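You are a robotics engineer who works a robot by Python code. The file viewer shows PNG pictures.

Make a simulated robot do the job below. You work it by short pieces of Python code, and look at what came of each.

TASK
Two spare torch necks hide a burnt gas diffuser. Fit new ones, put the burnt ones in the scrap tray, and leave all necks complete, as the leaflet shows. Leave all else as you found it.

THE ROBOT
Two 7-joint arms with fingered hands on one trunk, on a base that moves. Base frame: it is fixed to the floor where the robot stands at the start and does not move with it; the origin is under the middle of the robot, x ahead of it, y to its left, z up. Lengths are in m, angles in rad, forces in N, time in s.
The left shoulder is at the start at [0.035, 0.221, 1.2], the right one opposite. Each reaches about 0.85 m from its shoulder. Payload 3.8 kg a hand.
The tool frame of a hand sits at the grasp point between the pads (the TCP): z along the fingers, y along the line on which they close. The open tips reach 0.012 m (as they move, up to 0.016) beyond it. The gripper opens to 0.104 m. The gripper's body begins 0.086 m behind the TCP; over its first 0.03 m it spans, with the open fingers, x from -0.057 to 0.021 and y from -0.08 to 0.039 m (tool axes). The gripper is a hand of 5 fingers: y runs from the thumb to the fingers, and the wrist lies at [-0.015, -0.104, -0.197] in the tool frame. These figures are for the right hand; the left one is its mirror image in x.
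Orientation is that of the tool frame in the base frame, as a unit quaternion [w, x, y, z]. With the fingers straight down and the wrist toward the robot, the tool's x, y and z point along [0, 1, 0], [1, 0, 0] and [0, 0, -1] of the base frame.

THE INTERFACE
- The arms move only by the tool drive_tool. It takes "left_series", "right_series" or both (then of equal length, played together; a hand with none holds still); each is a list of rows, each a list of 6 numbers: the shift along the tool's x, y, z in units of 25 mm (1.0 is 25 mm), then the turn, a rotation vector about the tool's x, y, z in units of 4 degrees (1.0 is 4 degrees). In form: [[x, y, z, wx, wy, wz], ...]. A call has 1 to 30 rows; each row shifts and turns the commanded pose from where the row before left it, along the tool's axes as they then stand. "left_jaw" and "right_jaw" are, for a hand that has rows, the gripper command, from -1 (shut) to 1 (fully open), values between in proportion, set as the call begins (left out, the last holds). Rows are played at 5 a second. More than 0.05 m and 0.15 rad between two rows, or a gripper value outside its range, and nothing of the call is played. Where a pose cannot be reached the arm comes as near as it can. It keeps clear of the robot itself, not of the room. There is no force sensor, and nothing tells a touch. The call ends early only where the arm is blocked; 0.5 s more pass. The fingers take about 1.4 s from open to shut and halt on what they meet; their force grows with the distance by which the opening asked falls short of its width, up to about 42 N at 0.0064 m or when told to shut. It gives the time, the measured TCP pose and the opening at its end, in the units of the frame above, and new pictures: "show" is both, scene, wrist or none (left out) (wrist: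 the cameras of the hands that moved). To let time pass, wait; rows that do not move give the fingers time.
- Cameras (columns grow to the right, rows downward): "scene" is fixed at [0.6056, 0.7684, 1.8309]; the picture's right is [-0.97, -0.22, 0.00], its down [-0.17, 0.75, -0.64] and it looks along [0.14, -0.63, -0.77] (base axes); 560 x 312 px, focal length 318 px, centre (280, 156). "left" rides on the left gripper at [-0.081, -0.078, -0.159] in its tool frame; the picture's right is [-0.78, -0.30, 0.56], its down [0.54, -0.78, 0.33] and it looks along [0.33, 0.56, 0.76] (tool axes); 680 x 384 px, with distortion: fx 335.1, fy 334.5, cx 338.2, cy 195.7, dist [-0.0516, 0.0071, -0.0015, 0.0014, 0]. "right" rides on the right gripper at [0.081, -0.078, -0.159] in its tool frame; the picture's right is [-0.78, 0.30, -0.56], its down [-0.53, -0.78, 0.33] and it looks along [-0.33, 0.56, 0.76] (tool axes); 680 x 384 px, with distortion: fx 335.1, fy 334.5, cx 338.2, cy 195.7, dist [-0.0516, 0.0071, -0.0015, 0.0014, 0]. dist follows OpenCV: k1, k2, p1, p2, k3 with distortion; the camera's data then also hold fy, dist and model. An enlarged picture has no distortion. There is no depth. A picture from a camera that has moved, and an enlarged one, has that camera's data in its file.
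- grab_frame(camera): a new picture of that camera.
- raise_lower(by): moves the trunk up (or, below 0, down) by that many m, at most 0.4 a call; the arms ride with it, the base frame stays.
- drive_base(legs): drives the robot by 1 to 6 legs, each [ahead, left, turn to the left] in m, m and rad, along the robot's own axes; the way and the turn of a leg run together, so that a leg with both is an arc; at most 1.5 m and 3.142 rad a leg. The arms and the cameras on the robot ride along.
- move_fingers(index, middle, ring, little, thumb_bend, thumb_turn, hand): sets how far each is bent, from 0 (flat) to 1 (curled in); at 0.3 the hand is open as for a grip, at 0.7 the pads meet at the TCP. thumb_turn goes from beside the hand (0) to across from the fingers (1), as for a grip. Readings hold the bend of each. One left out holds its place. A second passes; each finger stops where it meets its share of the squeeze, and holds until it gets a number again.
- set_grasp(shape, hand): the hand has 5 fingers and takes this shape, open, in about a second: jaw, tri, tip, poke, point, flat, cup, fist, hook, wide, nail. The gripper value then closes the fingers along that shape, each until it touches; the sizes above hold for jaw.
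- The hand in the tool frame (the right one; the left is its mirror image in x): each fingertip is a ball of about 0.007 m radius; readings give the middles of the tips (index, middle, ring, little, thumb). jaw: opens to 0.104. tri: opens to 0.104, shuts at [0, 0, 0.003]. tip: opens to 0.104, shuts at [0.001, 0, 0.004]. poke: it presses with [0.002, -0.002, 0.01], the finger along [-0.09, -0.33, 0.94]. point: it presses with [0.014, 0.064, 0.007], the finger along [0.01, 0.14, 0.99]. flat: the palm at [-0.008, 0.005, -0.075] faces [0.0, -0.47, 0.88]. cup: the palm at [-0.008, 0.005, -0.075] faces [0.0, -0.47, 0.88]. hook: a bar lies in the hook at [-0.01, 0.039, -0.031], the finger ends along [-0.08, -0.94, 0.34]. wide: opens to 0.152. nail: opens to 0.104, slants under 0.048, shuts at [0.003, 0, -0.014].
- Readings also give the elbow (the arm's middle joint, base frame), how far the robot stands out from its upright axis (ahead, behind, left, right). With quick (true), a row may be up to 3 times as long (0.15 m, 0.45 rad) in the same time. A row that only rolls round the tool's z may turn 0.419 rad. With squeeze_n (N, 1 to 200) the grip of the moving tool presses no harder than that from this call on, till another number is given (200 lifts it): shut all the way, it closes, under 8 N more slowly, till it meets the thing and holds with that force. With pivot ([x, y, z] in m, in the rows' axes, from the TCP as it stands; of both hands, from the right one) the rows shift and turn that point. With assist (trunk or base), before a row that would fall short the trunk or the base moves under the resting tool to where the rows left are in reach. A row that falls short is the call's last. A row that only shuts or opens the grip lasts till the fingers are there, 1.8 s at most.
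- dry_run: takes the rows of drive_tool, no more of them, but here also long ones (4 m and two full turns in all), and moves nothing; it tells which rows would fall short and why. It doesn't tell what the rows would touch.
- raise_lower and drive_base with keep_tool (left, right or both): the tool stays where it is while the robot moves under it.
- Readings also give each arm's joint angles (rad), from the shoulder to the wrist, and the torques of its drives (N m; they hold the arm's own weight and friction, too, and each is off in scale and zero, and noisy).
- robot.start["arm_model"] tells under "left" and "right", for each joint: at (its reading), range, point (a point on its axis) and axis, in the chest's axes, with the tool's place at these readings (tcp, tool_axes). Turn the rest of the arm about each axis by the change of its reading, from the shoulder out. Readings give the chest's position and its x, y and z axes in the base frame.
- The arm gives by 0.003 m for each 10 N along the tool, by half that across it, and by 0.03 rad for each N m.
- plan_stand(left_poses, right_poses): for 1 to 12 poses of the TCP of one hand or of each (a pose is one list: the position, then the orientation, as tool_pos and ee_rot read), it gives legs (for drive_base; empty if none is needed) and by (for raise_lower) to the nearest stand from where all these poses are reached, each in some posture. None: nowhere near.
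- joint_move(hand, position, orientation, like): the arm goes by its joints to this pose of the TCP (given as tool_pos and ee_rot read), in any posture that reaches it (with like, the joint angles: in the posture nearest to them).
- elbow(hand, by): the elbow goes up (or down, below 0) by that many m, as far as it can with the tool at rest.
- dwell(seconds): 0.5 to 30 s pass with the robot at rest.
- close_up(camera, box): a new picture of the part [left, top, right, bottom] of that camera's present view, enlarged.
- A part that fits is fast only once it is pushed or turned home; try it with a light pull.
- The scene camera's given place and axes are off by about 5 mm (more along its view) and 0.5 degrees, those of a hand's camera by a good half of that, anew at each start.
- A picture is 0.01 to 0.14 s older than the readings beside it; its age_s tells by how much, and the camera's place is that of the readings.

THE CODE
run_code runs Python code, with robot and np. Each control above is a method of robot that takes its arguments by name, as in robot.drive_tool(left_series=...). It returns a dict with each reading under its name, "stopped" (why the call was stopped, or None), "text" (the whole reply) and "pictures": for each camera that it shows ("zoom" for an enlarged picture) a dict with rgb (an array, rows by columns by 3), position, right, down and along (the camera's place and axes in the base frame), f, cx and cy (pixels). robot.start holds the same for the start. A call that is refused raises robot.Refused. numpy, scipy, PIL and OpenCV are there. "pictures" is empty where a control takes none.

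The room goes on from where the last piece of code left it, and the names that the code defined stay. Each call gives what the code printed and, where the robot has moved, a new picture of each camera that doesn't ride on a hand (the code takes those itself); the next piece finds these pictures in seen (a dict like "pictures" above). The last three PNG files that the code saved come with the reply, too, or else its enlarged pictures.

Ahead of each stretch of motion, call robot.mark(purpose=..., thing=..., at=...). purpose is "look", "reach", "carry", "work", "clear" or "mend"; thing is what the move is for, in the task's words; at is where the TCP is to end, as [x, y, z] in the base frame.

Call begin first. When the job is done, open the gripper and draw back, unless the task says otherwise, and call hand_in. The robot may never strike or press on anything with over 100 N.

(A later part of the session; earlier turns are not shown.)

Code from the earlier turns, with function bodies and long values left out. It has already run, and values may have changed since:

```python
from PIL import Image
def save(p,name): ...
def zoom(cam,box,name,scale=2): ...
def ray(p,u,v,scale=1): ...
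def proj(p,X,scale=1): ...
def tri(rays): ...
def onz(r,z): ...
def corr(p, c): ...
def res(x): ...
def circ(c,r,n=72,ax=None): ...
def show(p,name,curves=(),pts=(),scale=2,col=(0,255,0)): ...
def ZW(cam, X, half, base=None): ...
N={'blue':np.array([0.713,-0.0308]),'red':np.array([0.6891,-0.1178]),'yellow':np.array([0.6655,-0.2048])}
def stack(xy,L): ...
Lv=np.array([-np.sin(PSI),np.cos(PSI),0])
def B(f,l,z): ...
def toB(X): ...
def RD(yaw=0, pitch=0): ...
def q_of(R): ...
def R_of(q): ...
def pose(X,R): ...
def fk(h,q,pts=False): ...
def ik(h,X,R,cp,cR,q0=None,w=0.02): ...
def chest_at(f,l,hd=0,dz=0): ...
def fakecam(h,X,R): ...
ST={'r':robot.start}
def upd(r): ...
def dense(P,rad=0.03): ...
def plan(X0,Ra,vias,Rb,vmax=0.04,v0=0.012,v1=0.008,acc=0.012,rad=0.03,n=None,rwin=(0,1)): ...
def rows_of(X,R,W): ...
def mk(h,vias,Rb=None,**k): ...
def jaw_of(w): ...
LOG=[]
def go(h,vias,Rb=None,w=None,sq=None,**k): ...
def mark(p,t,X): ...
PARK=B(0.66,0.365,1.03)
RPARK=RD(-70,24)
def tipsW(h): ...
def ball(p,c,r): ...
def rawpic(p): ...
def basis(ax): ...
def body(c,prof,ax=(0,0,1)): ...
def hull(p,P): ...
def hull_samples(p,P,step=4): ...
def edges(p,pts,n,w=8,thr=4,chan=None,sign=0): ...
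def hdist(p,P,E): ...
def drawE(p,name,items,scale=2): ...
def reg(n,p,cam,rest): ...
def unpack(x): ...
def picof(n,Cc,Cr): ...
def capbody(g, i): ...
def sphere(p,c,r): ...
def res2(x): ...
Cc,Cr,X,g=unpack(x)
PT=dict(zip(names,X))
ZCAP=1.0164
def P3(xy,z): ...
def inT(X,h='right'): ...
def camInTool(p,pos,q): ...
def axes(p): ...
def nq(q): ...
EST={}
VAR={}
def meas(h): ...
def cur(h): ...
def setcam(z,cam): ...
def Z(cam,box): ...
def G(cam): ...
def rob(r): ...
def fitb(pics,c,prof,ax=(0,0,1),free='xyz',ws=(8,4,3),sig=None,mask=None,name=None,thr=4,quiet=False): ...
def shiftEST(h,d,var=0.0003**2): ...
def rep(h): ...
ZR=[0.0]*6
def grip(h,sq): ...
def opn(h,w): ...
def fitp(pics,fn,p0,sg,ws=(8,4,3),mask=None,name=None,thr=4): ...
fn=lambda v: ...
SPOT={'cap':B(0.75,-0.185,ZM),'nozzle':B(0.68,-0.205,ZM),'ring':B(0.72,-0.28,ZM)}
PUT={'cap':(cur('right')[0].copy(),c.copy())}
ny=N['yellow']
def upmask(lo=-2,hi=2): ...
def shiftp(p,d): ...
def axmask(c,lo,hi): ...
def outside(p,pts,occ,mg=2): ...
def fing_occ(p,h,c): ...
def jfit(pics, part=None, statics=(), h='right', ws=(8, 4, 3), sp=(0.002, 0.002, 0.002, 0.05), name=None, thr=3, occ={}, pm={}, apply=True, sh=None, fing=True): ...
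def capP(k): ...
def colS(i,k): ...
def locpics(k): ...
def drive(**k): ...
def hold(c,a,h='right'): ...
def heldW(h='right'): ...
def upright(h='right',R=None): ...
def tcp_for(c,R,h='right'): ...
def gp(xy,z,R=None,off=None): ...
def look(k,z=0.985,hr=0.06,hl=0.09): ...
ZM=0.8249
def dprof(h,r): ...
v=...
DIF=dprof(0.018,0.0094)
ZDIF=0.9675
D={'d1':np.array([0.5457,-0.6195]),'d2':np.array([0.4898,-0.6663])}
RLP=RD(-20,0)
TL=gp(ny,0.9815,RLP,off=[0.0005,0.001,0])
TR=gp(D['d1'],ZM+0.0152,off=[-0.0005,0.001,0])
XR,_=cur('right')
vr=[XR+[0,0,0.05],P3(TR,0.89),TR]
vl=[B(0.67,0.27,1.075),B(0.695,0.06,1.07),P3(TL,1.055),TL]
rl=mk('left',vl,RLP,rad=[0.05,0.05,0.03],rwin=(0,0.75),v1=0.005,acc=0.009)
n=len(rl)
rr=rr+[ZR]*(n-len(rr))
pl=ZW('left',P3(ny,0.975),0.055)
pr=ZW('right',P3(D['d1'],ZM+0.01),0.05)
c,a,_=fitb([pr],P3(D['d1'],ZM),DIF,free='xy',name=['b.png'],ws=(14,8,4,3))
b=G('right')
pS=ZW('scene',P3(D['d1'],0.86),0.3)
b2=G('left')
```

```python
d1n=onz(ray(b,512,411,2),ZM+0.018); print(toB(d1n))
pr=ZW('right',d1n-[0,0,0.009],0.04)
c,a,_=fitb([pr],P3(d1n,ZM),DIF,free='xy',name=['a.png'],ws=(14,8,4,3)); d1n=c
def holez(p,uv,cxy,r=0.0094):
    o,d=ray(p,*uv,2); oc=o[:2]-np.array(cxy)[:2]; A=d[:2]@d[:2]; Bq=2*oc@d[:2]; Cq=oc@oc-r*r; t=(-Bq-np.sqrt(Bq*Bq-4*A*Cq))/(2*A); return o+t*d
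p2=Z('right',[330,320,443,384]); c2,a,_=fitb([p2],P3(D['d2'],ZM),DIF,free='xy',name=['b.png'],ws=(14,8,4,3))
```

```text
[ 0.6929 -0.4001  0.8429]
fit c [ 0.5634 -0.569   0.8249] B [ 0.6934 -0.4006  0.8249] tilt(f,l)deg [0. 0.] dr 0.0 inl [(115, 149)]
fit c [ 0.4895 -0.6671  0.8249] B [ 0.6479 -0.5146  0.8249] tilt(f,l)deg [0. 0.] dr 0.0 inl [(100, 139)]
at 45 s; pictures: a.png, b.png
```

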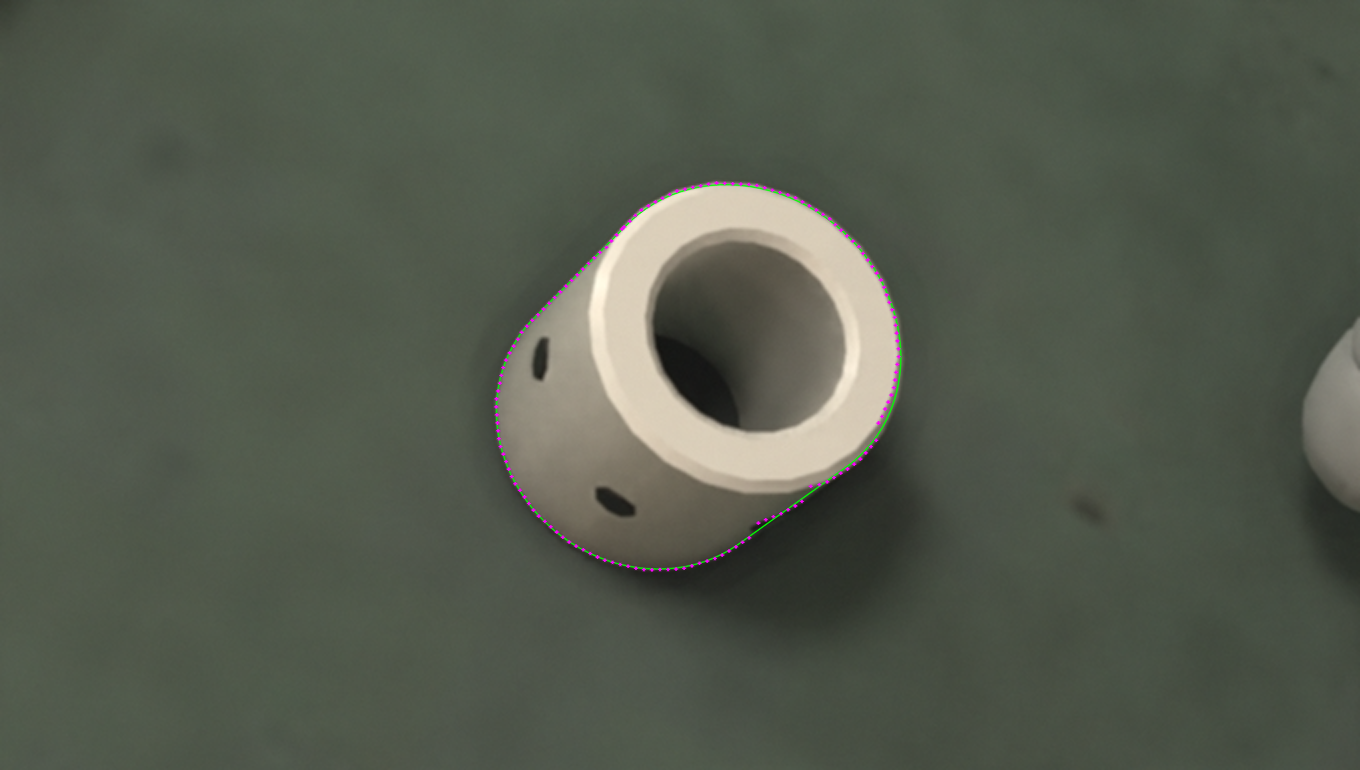

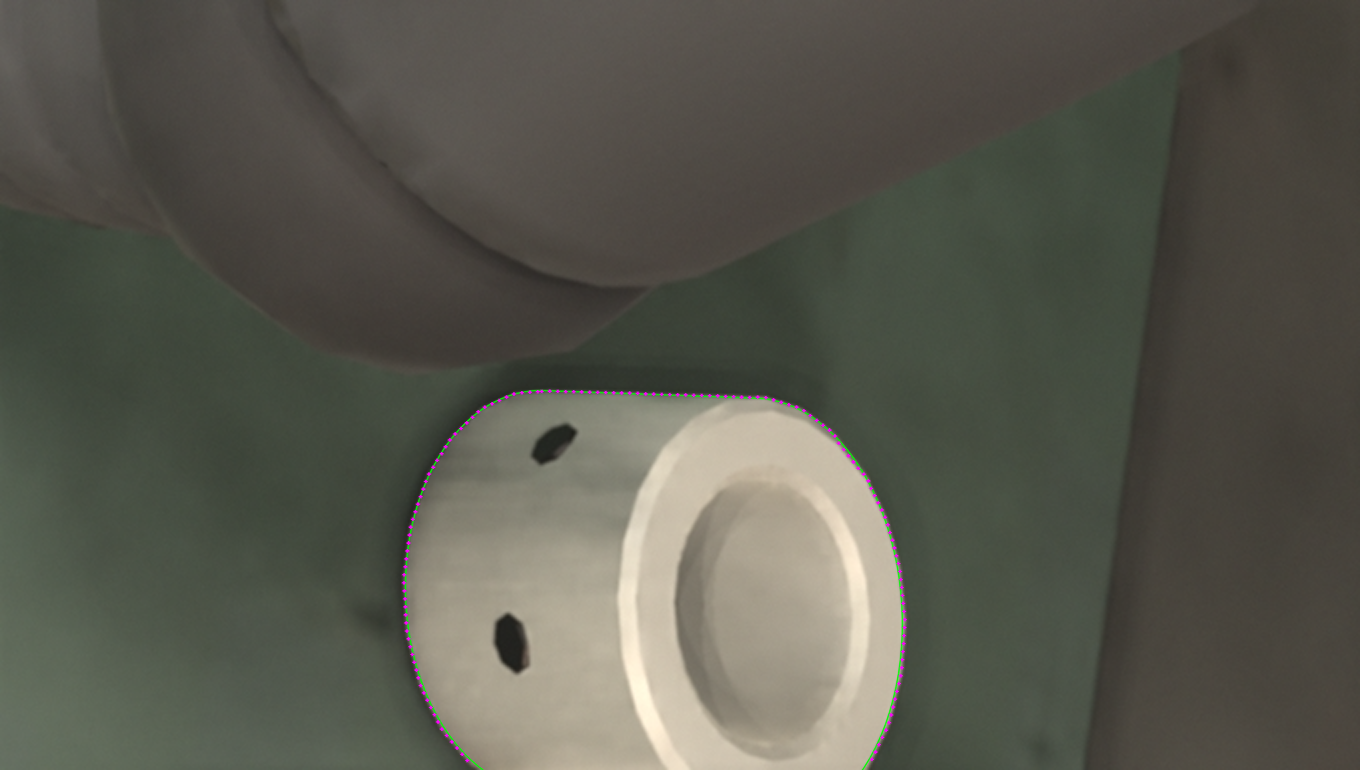

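```python
for p,cc,uvs in [(pr,d1n,[(541,358),(615,501)]),(p2,c2,[(554,443),(512,643)])]:
    for uv in uvs:
        X=holez(p,uv,cc,0.0095); print((X[2]-ZM).round(4), np.degrees(np.arctan2(*(X-cc)[1::-1])).round(1))
for uv in [(500,116),(535,181)]:
    p=picof('Rd',Cc,Cr); X=holez(p,uv,[0.5452,-0.6195],0.0095); print('d1 before',(X[2]-ZM).round(4),np.degrees(np.arctan2(X[1]+0.6195,X[0]-0.5452)).round(1))
print(np.array(LOG[-1][0]['right_series']).round(2))
cp=np.array(ST['r']['chest position']); cR=np.array(ST['r']['chest axes']).T
for nm,X in [('ring',B(0.72,-0.28,0.837)),('d1n',P3(d1n,0.84)),('d1nH',P3(d1n,0.9)),('d2',P3(D['d2'],0.84)),('d2H',P3(D['d2'],0.9))]:
    for yaw in (0,-20,-35,20):
        q,e,mg,el=ik('right',X,RD(yaw),cp,cR,q0=ST['r']['right_joint angles'],w=0.0001); print(nm,yaw,q.round(2),toB(el).round(2))
```

```text
0.0094 100.2
0.0093 159.6
0.0092 45.8
0.0091 105.4
d1 before 0.0106 102.8
d1 before 0.0101 161.8
[[-0.01 -0.   -0.58 -0.    0.    0.  ]
 [-0.23 -0.04 -0.82 -0.    0.    0.  ]
 [-0.92 -0.16 -0.58 -0.    0.    0.  ]
 [-1.38 -0.24 -0.06 -0.01  0.    0.  ]
 [-1.46 -0.26 -0.03 -0.01  0.    0.  ]
 [-1.4  -0.24 -0.03 -0.01  0.    0.  ]
 [-1.07 -0.19  0.3  -0.    0.    0.  ]
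 [-0.43 -0.07  0.74 -0.    0.    0.  ]
 [-0.05 -0.01  0.6  -0.    0.    0.  ]
 [ 0.    0.    0.32 -0.    0.    0.  ]
 [ 0.    0.    0.    0.    0.    0.  ]
 [ 0.    0.    0.    0.    0.    0.  ]
 [ 0.    0.    0.    0.    0.    0.  ]
 [ 0.    0.    0.    0.    0.    0.  ]
 [ 0.    0.    0.    0.    0.    0.  ]]
ring 0 [ 0.53  1.32 -0.82  1.94  0.76 -0.81  0.79] [ 0.33 -0.44  1.12]
ring -20 [ 0.62  1.26 -0.91  1.98  0.56 -1.07  1.23] [ 0.35 -0.43  1.11]
ring -35 [ 0.6   1.15 -0.86  1.97  0.47 -1.31  1.44] [ 0.36 -0.42  1.09]
ring 20 [ 0.47  1.32 -0.73  1.84  1.16 -0.68  0.15] [ 0.33 -0.44  1.12]
d1n 0 [ 0.41  1.59 -0.81  1.79  1.17 -0.48  0.46] [ 0.3  -0.45  1.19]
d1n -20 [ 0.47  1.55 -0.85  1.87  0.77 -0.71  1.1 ] [ 0.3  -0.45  1.18]
d1n -35 [ 0.5   1.49 -0.85  1.9   0.66 -0.95  1.38] [ 0.31 -0.45  1.17]
d1n 20 [ 0.18  1.54 -0.54  1.65  1.79 -0.52 -0.45] [ 0.3  -0.45  1.18]
d1nH 0 [ 0.55  1.7  -0.84  1.87  1.32 -0.56  0.4 ] [ 0.29 -0.45  1.22]
d1nH -20 [ 0.51  1.67 -0.78  1.96  0.93 -0.77  1.03] [ 0.29 -0.45  1.21]
d1nH -35 [ 0.41  1.59 -0.64  1.98  0.8  -1.01  1.31] [ 0.3  -0.45  1.2 ]
d1nH 20 [ 0.76  1.65 -1.01  1.74  1.82 -0.61 -0.4 ] [ 0.29 -0.45  1.21]
d2 0 [ 0.85  1.7  -1.34  1.56  1.96 -0.37 -0.38] [ 0.27 -0.46  1.21]
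d2 -20 [ 0.43  1.75 -0.98  1.69  1.13 -0.35  0.79] [ 0.28 -0.45  1.23]
d2 -35 [ 0.42  1.73 -0.94  1.75  0.84 -0.56  1.27] [ 0.28 -0.45  1.23]
d2 20 [ 0.95  1.63 -1.4   1.38  2.39 -0.61 -1.1 ] [ 0.29 -0.46  1.2 ]
d2H 0 [ 0.87  1.8  -1.24  1.64  1.92 -0.49 -0.31] [ 0.25 -0.45  1.24]
d2H -20 [ 0.69  1.84 -1.09  1.77  1.31 -0.48  0.61] [ 0.26 -0.45  1.25]
d2H -35 [ 0.54  1.84 -0.95  1.83  1.03 -0.62  1.13] [ 0.27 -0.45  1.26]
d2H 20 [ 1.23  1.72 -1.51  1.47  2.21 -0.74 -0.92] [ 0.26 -0.46  1.21]
at 45 s; pictures: none, as the robot has not moved
```

```python
D['d1']=d1n[:2].copy(); D['d2']=c2[:2].copy()
pl=Z('left',[270,170,440,330]); tp=tipsW('left')
show(pl,'a.png',[ball(pl,tp[i],0.007) for i in (0,1,4)]+stack(ny,[(0.9855,0.0088),(1.0103,0.0027),(0.9675,0.0094)]))
```

```text
at 45 s; pictures: a.png
```

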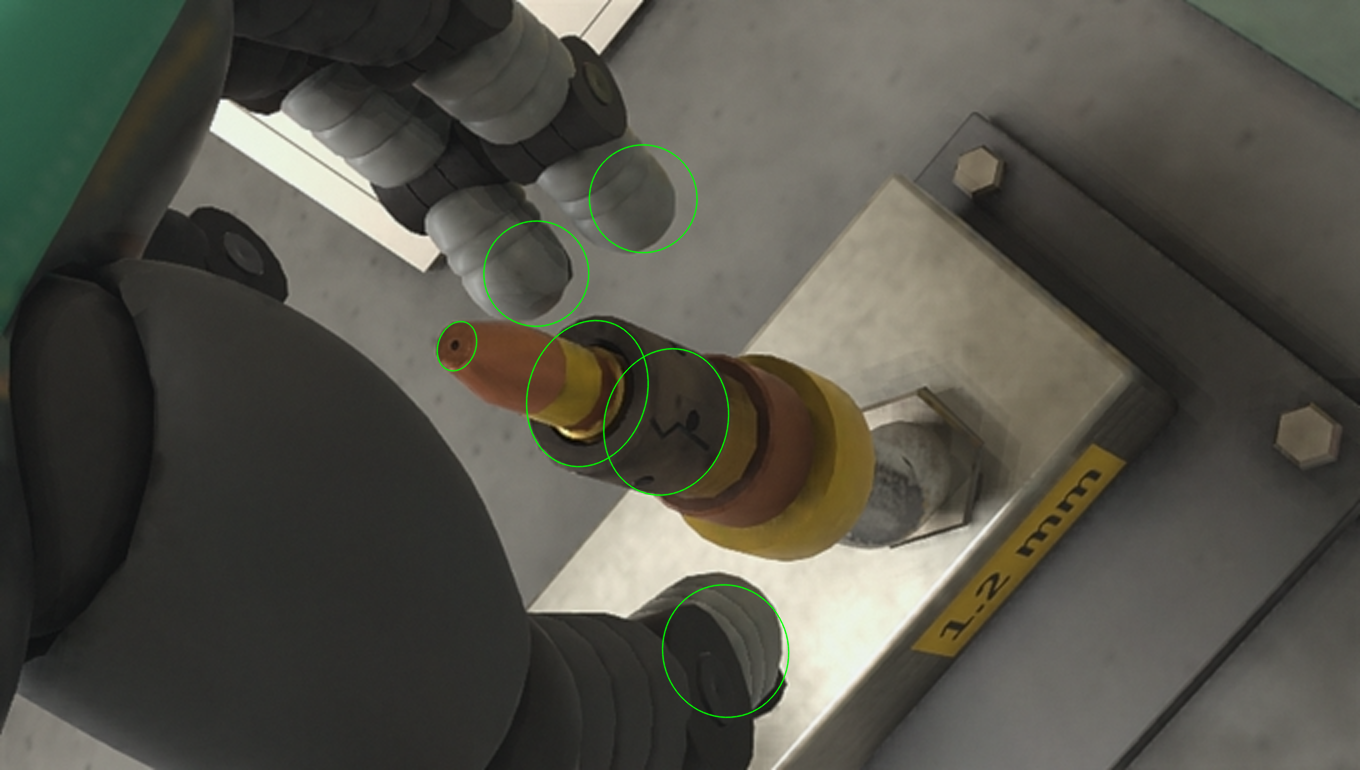

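```python
OFFL=np.array([0.0017,0.0019,0.0129])
XL,RL=cur('left'); TL=P3(ny,ZDIF)-RL@OFFL
TR=gp(D['d1'],ZM+0.0152,off=[-0.0005,0.001,0])
mark('mend','new diffuser',TR)
rr=mk('right',[TR],RD(),vmax=0.012,v0=0.004,v1=0.003,acc=0.003); n=len(rr)
rl=mk('left',[TL],n=2)+[ZR]*(n-2)
r=drive(left_series=rl,right_series=rr)
pl=ZW('left',P3(ny,0.975),0.055)
jfit([pl],None,[colS(0,'yellow')],h='left',ws=(14,8,4,3),sh=0.001); print('burnt in tool',inT(P3(ny,ZDIF),'left'))
pr=ZW('right',P3(D['d1'],ZM+0.01),0.05)
c,a,_=fitb([pr],P3(D['d1'],ZM),DIF,free='xy',name=['b.png'],ws=(14,8,4,3)); print('new in tool',inT(c)); cD=c
print(r['text'][r['text'].find('right_elbow'):])
```

```text
left t 47.0 B [ 0.6954 -0.0217  0.9802] innov mm [-0.3  0.1 -0.8] rot [ 0.01 -0.01 20.5 ] w 0.0426 q [1.171, 0.274, -1.182, 1.881, 0.613, -1.583, 0.977]
right t 47.0 B [ 0.6927 -0.4006  0.8398] innov mm [ 0.5 -1.  -0.5] rot [ 0.1  -0.14 -0.09] w 0.04 q [0.473, 1.592, -0.876, 1.791, 1.164, -0.476, 0.463]
 hand shift mm [ 0.08 -1.04 -0.13] other cam [0. 0. 0.] [('ls', 75, 78)]
 TCP [ 0.6955 -0.0227  0.9801]
burnt in tool [0.0026 0.0015 0.0126]
fit c [ 0.564  -0.5686  0.8249] B [ 0.6939 -0.4     0.8249] tilt(f,l)deg [ 0. -0.] dr 0.0 inl [(93, 123)]
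new in tool [0.0007 0.0012 0.0149]
right_elbow: [0.17, -0.517, 1.1905]
left joints allow a turn about the tool's z of: [2.793, -2.269]
right joints allow a turn about the tool's z of: [2.793, 0.0]
trunk travel left (down, up): [-0.275, 0.181]
robot x, y, heading: [0.2486, -0.0064, -0.269]
stands out: [0.521, 0.392, 0.335, 0.57]
chest position: [0.2428, -0.0051, 1.2033]
chest axes: [[0.9613, -0.2612, -0.0877], [0.2622, 0.965, 0.0002], [0.0846, -0.0232, 0.9961]]
at 47 s; pictures: scene, b.png
```

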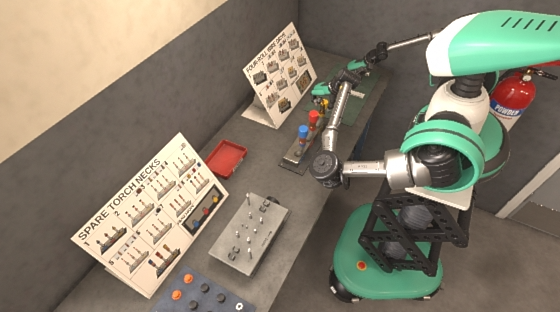

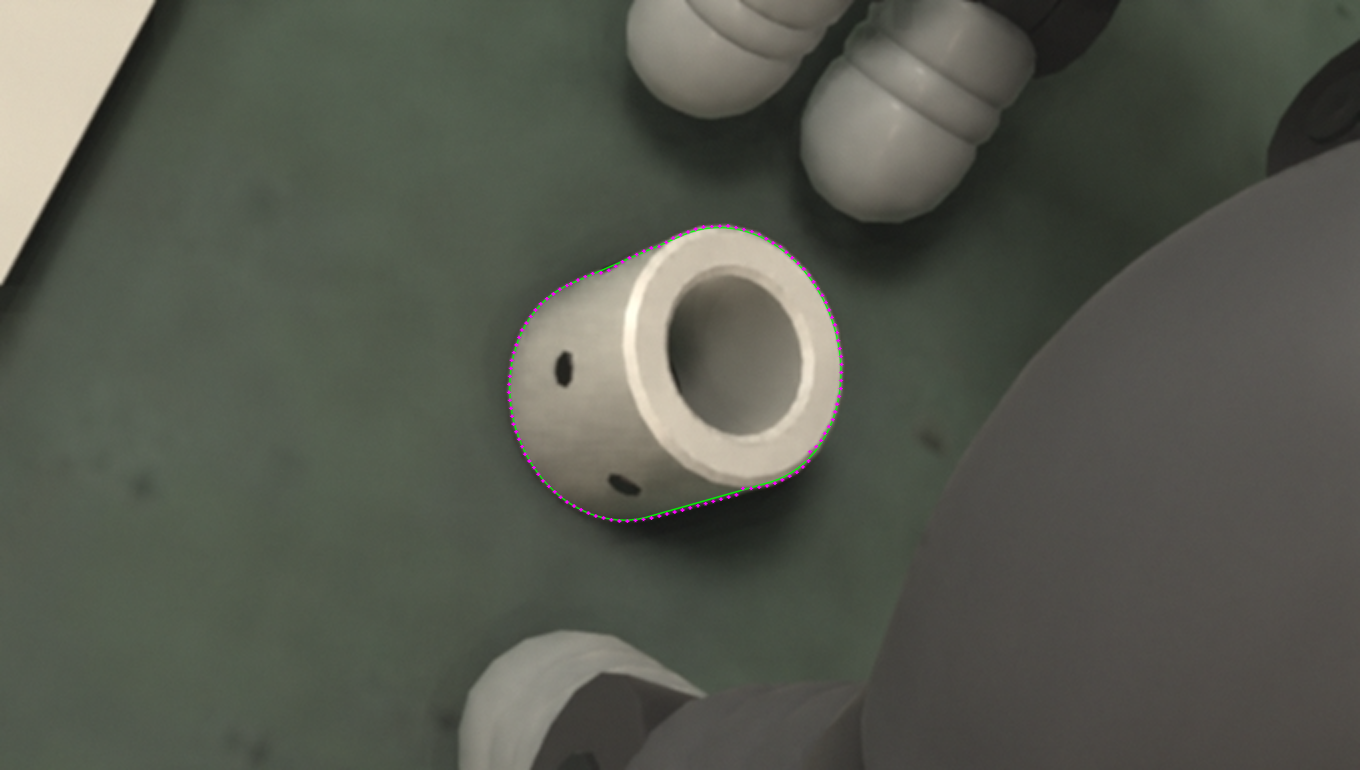

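```python
XL,RL=cur('left')
mark('work','burnt diffuser of the yellow neck',XL+[0,0,0.055])
box=[300,215,413,279]
p0=Z('left',box)
r=drive(left_series=[ZR],right_series=[ZR],left_jaw=-1,right_jaw=-1,squeeze_n=14)
p1=Z('left',box)
go('left',[cur('left')[0]+[0,0,0.002]],n=2)
p2=Z('left',box)
Image.fromarray(np.vstack([p0['rgb'],p1['rgb'],p2['rgb']])).save('a.png')
pr=ZW('right',P3(D['d1'],ZM+0.01),0.05)
c,a,_=fitb([pr],P3(D['d1'],ZM),DIF,free='xyt',name=['b.png'],ws=(14,8,4,3)); print('new in tool',inT(c)); hold(c,a)
```

```text
left t 49.3 B [ 0.6954 -0.0228  0.98  ] innov mm [-0.3 -0.4 -0.4] rot [ 0.   -0.02 20.49] w 0.0104 q [1.171, 0.272, -1.182, 1.88, 0.613, -1.581, 0.977]
right t 49.3 B [ 0.6927 -0.4009  0.8397] innov mm [-0.  -0.7 -0.3] rot [ 0.08 -0.11 -0.09] w 0.0103 q [0.473, 1.592, -0.876, 1.791, 1.164, -0.476, 0.463]
left t 50.2 B [ 0.6958 -0.0228  0.9819] innov mm [ 1.4  0.3 -0.2] rot [ 0.03  0.02 20.55] w 0.0098 q [1.173, 0.274, -1.178, 1.88, 0.616, -1.583, 0.974]
fit c [ 0.5637 -0.5701  0.8249] B [ 0.6939 -0.4015  0.8249] tilt(f,l)deg [3.03 0.37] dr 0.0 inl [(78, 96)]
new in tool [-0.0005  0.0013  0.0148]
at 50 s; pictures: scene, a.png, b.png
```

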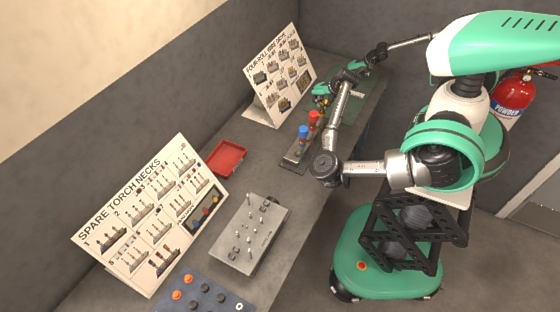

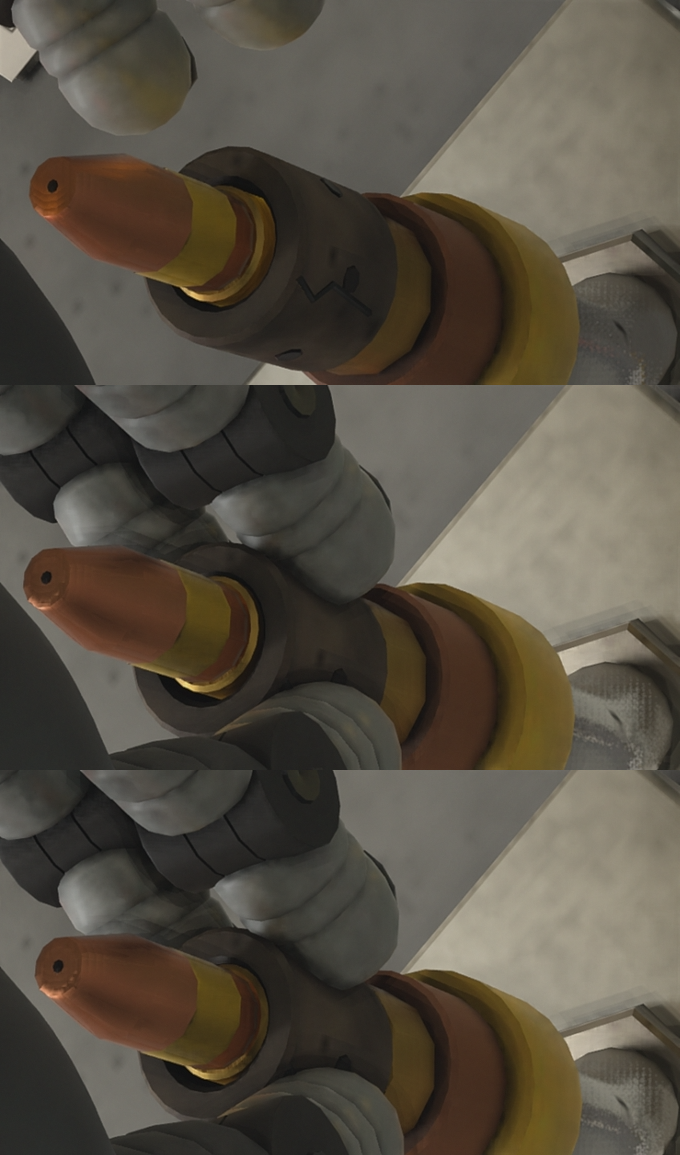

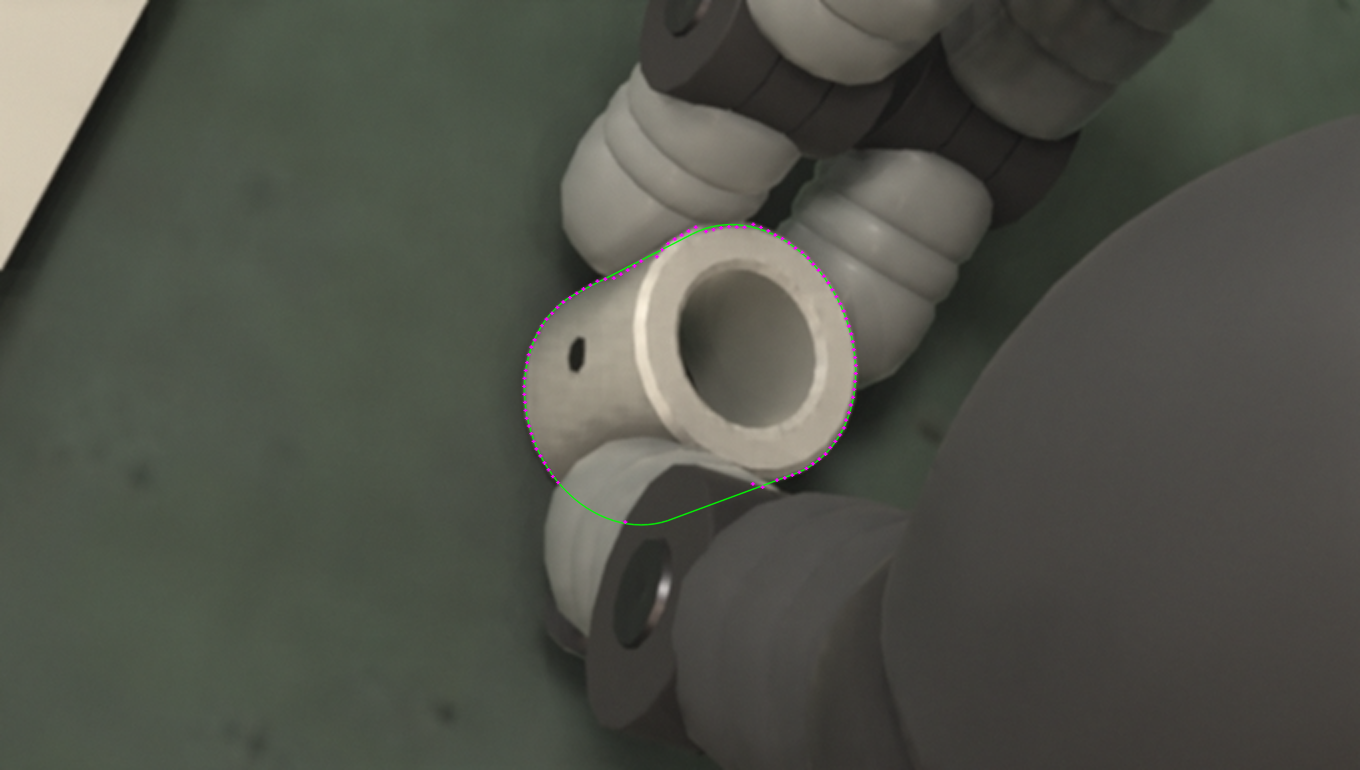

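```python
XL,RL=cur('left')
go('left',[XL+[0,0,0.054]],vmax=0.012,v0=0.004,acc=0.002,v1=0.008)
b=G('left'); pl=ZW('left',P3(ny,1.0),0.07,b); show(pl,'a.png')
TRAY=[B(0.968,0.275,0.8262),B(0.968,0.32,0.8262)]
pS=ZW('scene',TRAY[0],0.2); show(pS,'b.png',[circ(t,0.0094) for t in TRAY]+[np.array([B(0.915,0.22,0.85),B(1.025,0.22,0.85),B(1.025,0.375,0.85),B(0.915,0.375,0.85),B(0.915,0.22,0.85)])])
RT=RD(-10,8); TT_=TRAY[0]+[0,0,0.0155]
vl=[cur('left')[0]+[0,0,0.02]+0.02*Lv,B(0.80,0.14,1.06),TT_+[0,0,0.11],TT_]
rl=mk('left',vl,RT,rad=[0.02,0.08,0.05],v1=0.004,acc=0.008); print(len(rl)); print(robot.dry_run(left_series=rl)['text'])
```

```text
left t 52.0 B [ 0.6967 -0.0222  1.0367] innov mm [1.9 1.1 1.6] rot [-0.03  0.02 20.54] w 0.0096 q [1.255, 0.23, -1.094, 1.873, 0.696, -1.686, 0.949]
17
every row is in reach
left fingertips at the last pose, as now bent (base frame): [[1.008, 0.001, 0.84], [1.021, 0.014, 0.841], [1.003, 0.041, 0.907], [1.007, 0.053, 0.912], [0.993, 0.019, 0.839]]
at 52 s; pictures: scene, a.png, b.png
```

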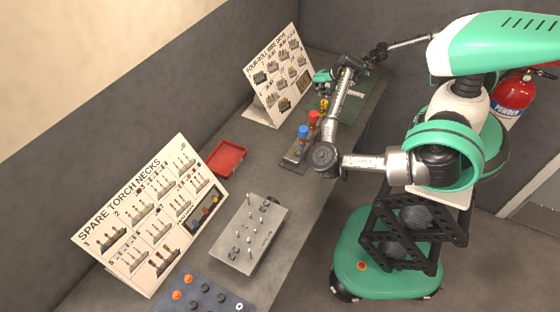

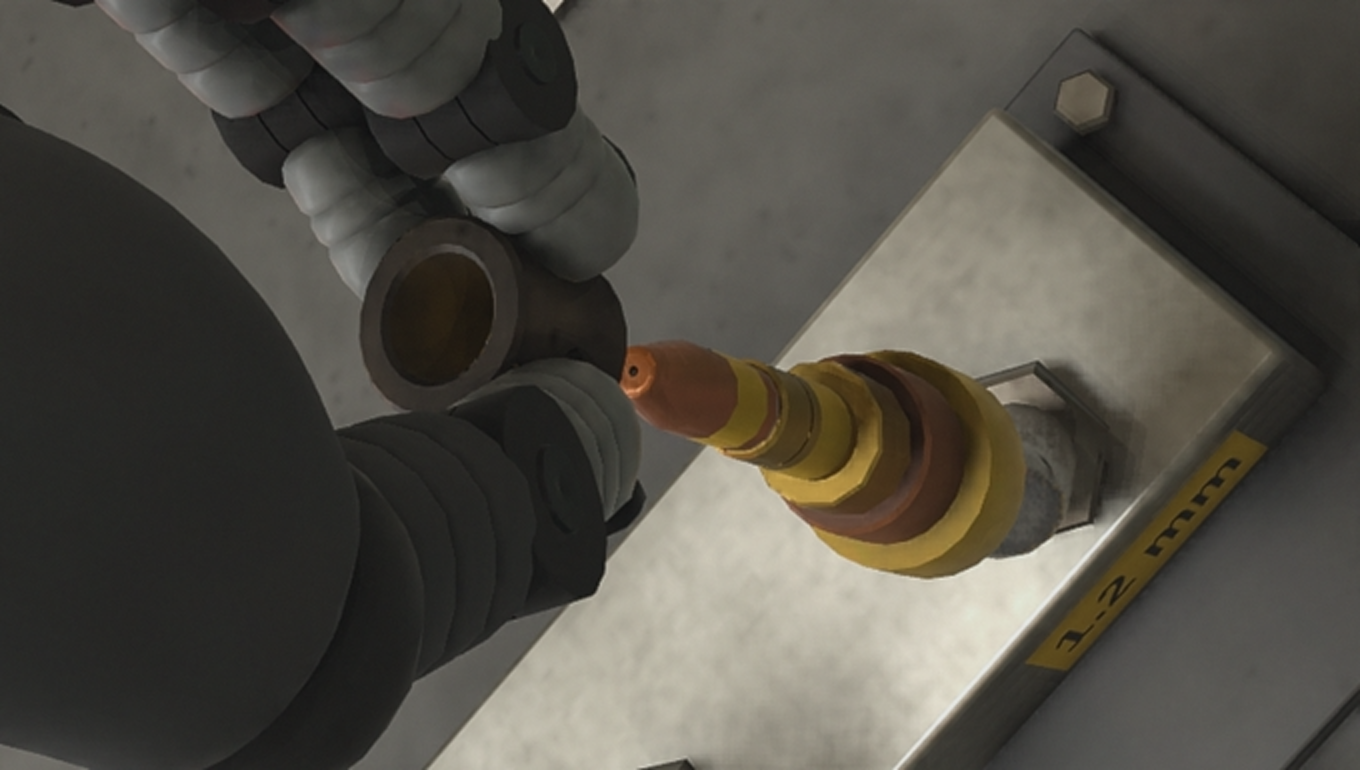

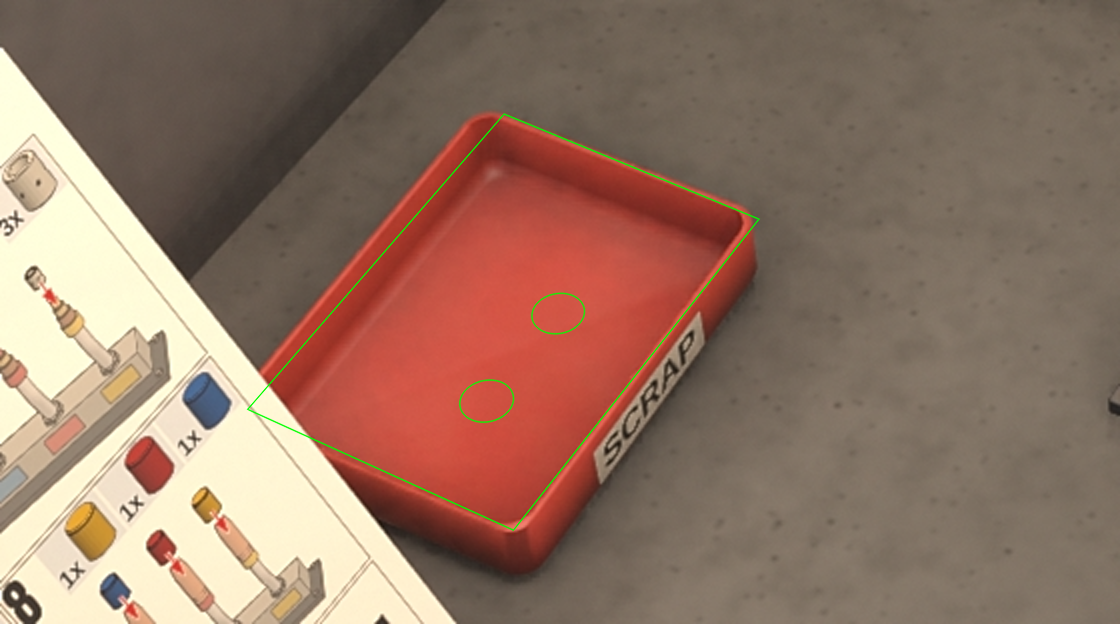

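```python
TRAY=[B(0.97,0.275,0.8262),B(0.97,0.32,0.8262)]
RT=RD(-10,0); TT_=TRAY[0]+[0,0,0.0145]
vl=[cur('left')[0]+[0,0,0.025]+0.015*Lv,B(0.80,0.14,1.06),TT_+[0,0,0.12],TT_]
rl=mk('left',vl,RT,rad=[0.02,0.08,0.05],v1=0.004,acc=0.007,vmax=0.036); n=len(rl)
XR,_=cur('right'); HR=gp(ny,1.052,off=[-0.0005,0.0013,0])
vr=[XR+[0,0,0.13],B(0.697,-0.17,1.055),HR]
rr=mk('right',vr,RD(),rad=[0.08,0.08],v0=0.005,v1=0.006,acc=0.005,n=n); print(n,np.abs(np.array(rr)[:,:3]).max()*25)
d=robot.dry_run(left_series=rl,right_series=rr)['text']; print(d)
if d.startswith('every row'):
    mark('carry','burnt diffuser to the scrap tray',TT_)
    drive(left_series=rl,right_series=rr)
    pl=ZW('left',TRAY[0],0.09); show(pl,'a.png'); pS=ZW('scene',TRAY[0],0.2); show(pS,'b.png')
    pr=ZW('right',P3(ny,1.01),0.07); show(pr,'c.png')
```

```text
19 38.01349551106871
every row is in reach
left fingertips at the last pose, as now bent (base frame): [[1.01, 0.001, 0.839], [1.023, 0.014, 0.839], [1.013, 0.037, 0.908], [1.018, 0.048, 0.913], [0.995, 0.018, 0.841]]
right fingertips at the last pose, as now bent (base frame): [[0.681, -0.198, 1.048], [0.678, -0.216, 1.049], [0.658, -0.227, 1.118], [0.654, -0.238, 1.123], [0.656, -0.2, 1.049]]
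left t 56.2 B [0.9695 0.2765 0.8409] innov mm [-0.6  2.1  0.3] rot [0.02 0.02 9.92] w 0.0096 q [1.218, 0.253, -0.86, 0.515, 0.885, -0.815, -0.037]
right t 56.2 B [ 0.6979 -0.0201  1.0531] innov mm [1.9 0.3 1.5] rot [0.24 0.12 0.13] w 0.0099 q [1.154, 0.62, -0.897, 2.159, 0.745, -1.855, 1.096]
at 56 s; pictures: scene, a.png, b.png, c.png
```

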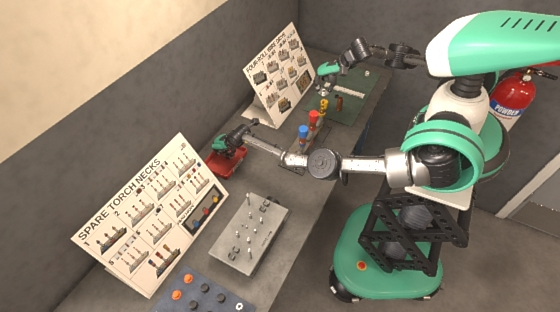

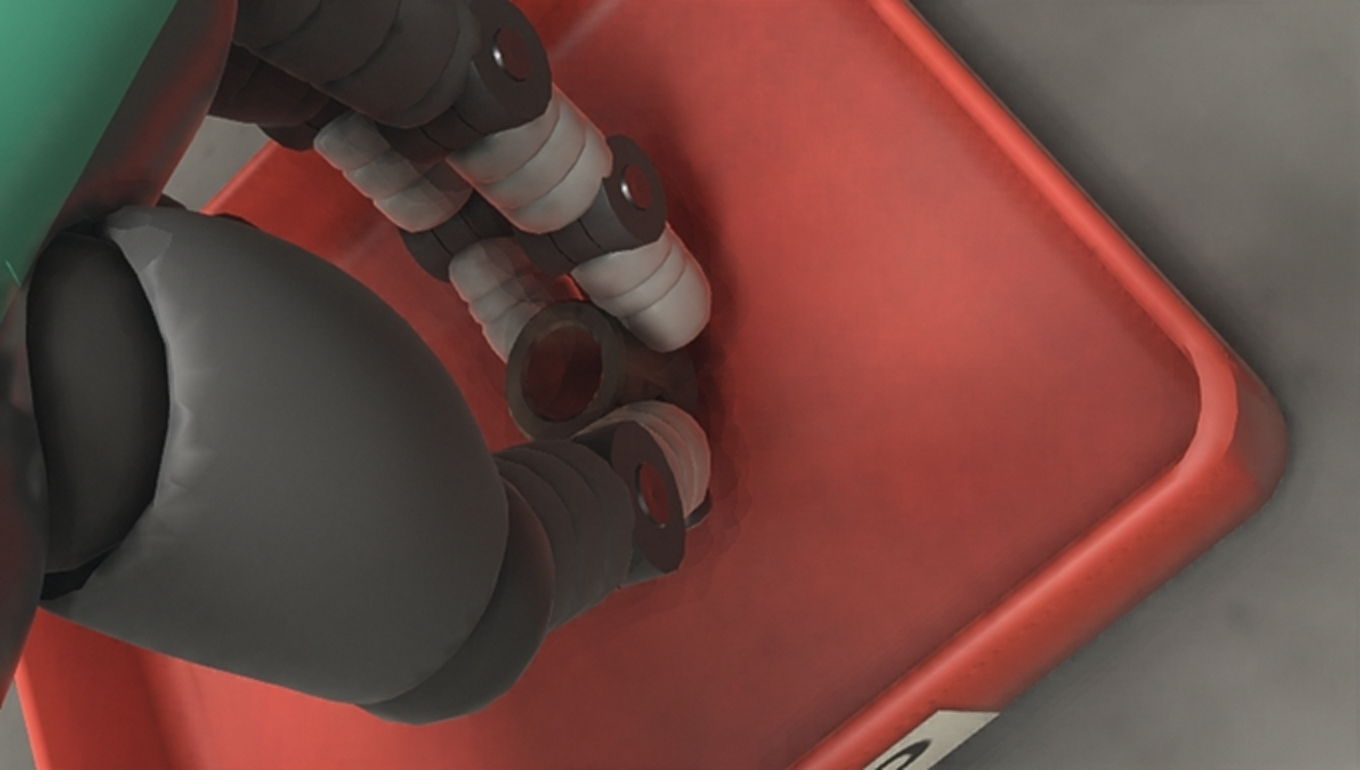

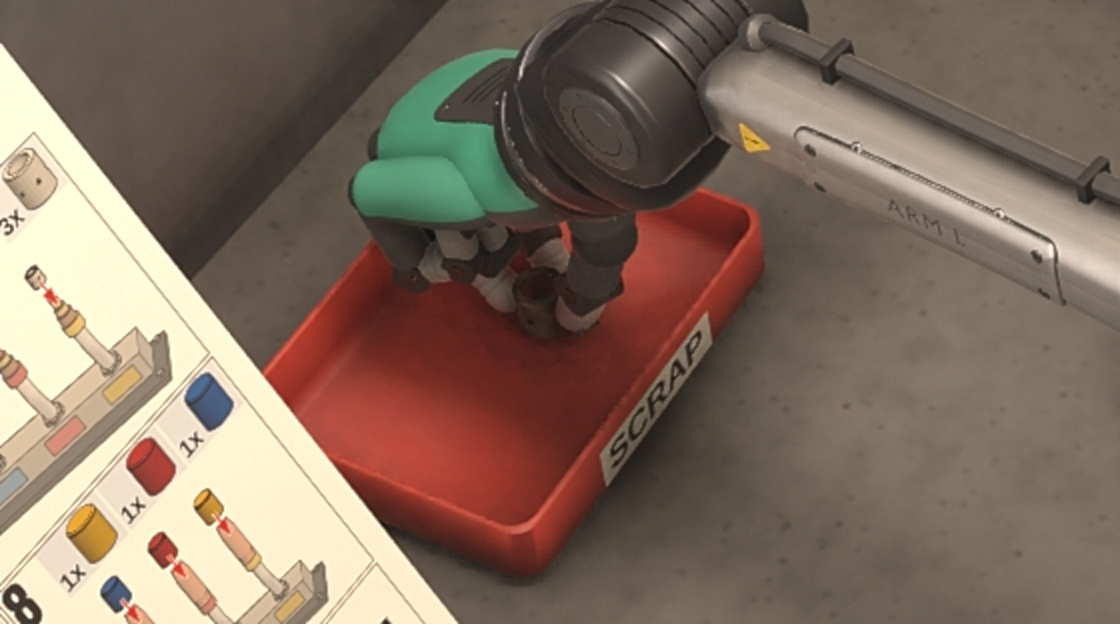

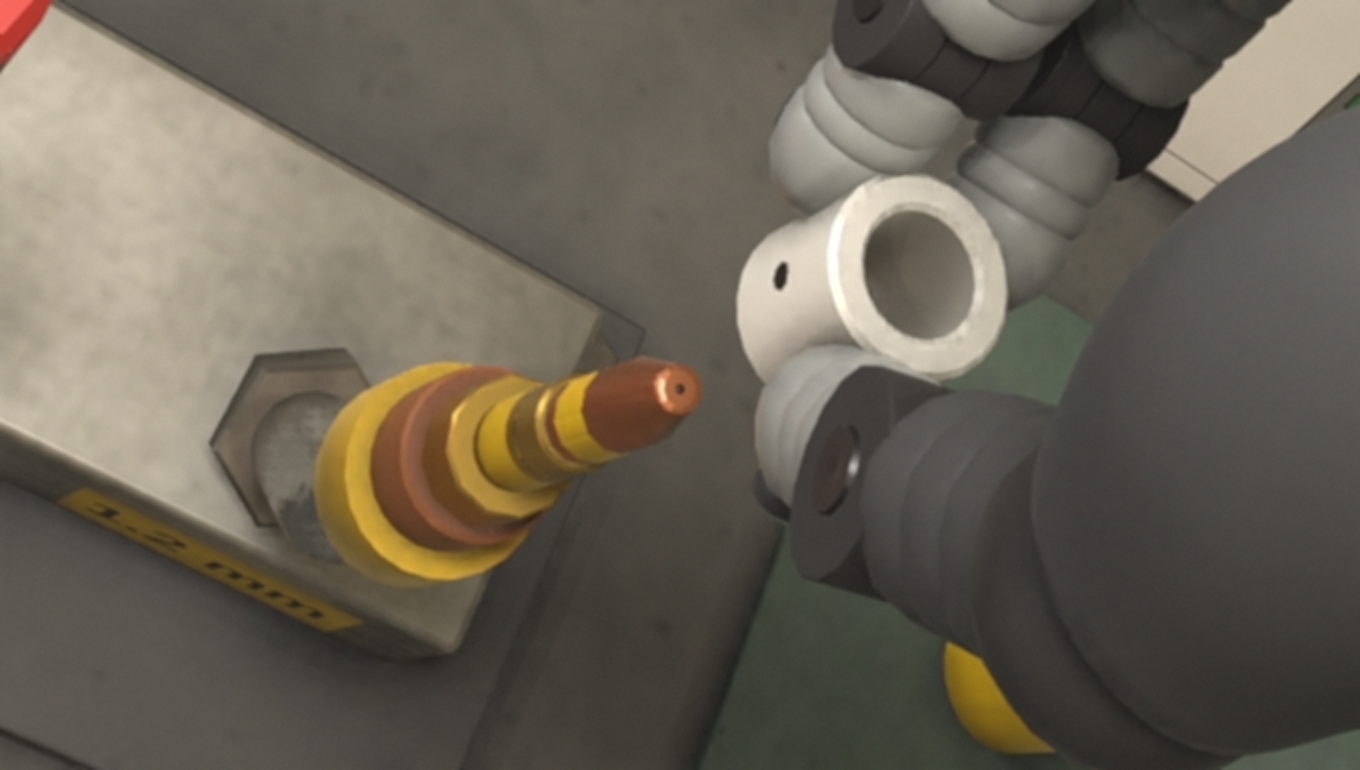

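```python
mark('clear','burnt diffuser in the scrap tray',PARK)
opn('left',0.038)
XL,RL=cur('left')
rl=mk('left',[XL+[0,0,0.09],B(0.80,0.32,1.02),PARK],RPARK,rad=[0.05,0.08],rwin=(0.22,1),v0=0.008,acc=0.008); print(len(rl))
d=robot.dry_run(left_series=rl)['text']; print(d)
if d.startswith('every row'):
    drive(left_series=rl)
    b=G('left'); show(b,'a.png',[circ(PT[k],0.004) for k in PT if k.startswith('bolt') or k.startswith('hole')]+stack(N['red'],[(ZCAP,0.015)])+stack(N['blue'],[(ZCAP,0.015)]))
    pS=ZW('scene',TRAY[0],0.2); show(pS,'b.png')
```

```text
left t 57.9 B [0.9695 0.2767 0.8411] innov mm [-0.2  0.5  0.4] rot [0.02 0.04 9.88] w 0.038 q [1.218, 0.255, -0.862, 0.517, 0.885, -0.815, -0.035]
15
every row is in reach
left fingertips at the last pose, as now bent (base frame): [[0.725, 0.151, 1.038], [0.743, 0.153, 1.038], [0.754, 0.209, 1.081], [0.765, 0.213, 1.086], [0.73, 0.201, 1.018]]
left t 61.4 B [0.6589 0.3641 1.0298] innov mm [-1.6 -1.3 -0.3] rot [-21.08 -14.37  68.66] w 0.0384 q [0.309, 1.751, -0.433, 1.855, 2.806, -0.958, -1.527]
at 61 s; pictures: scene, a.png, b.png
```

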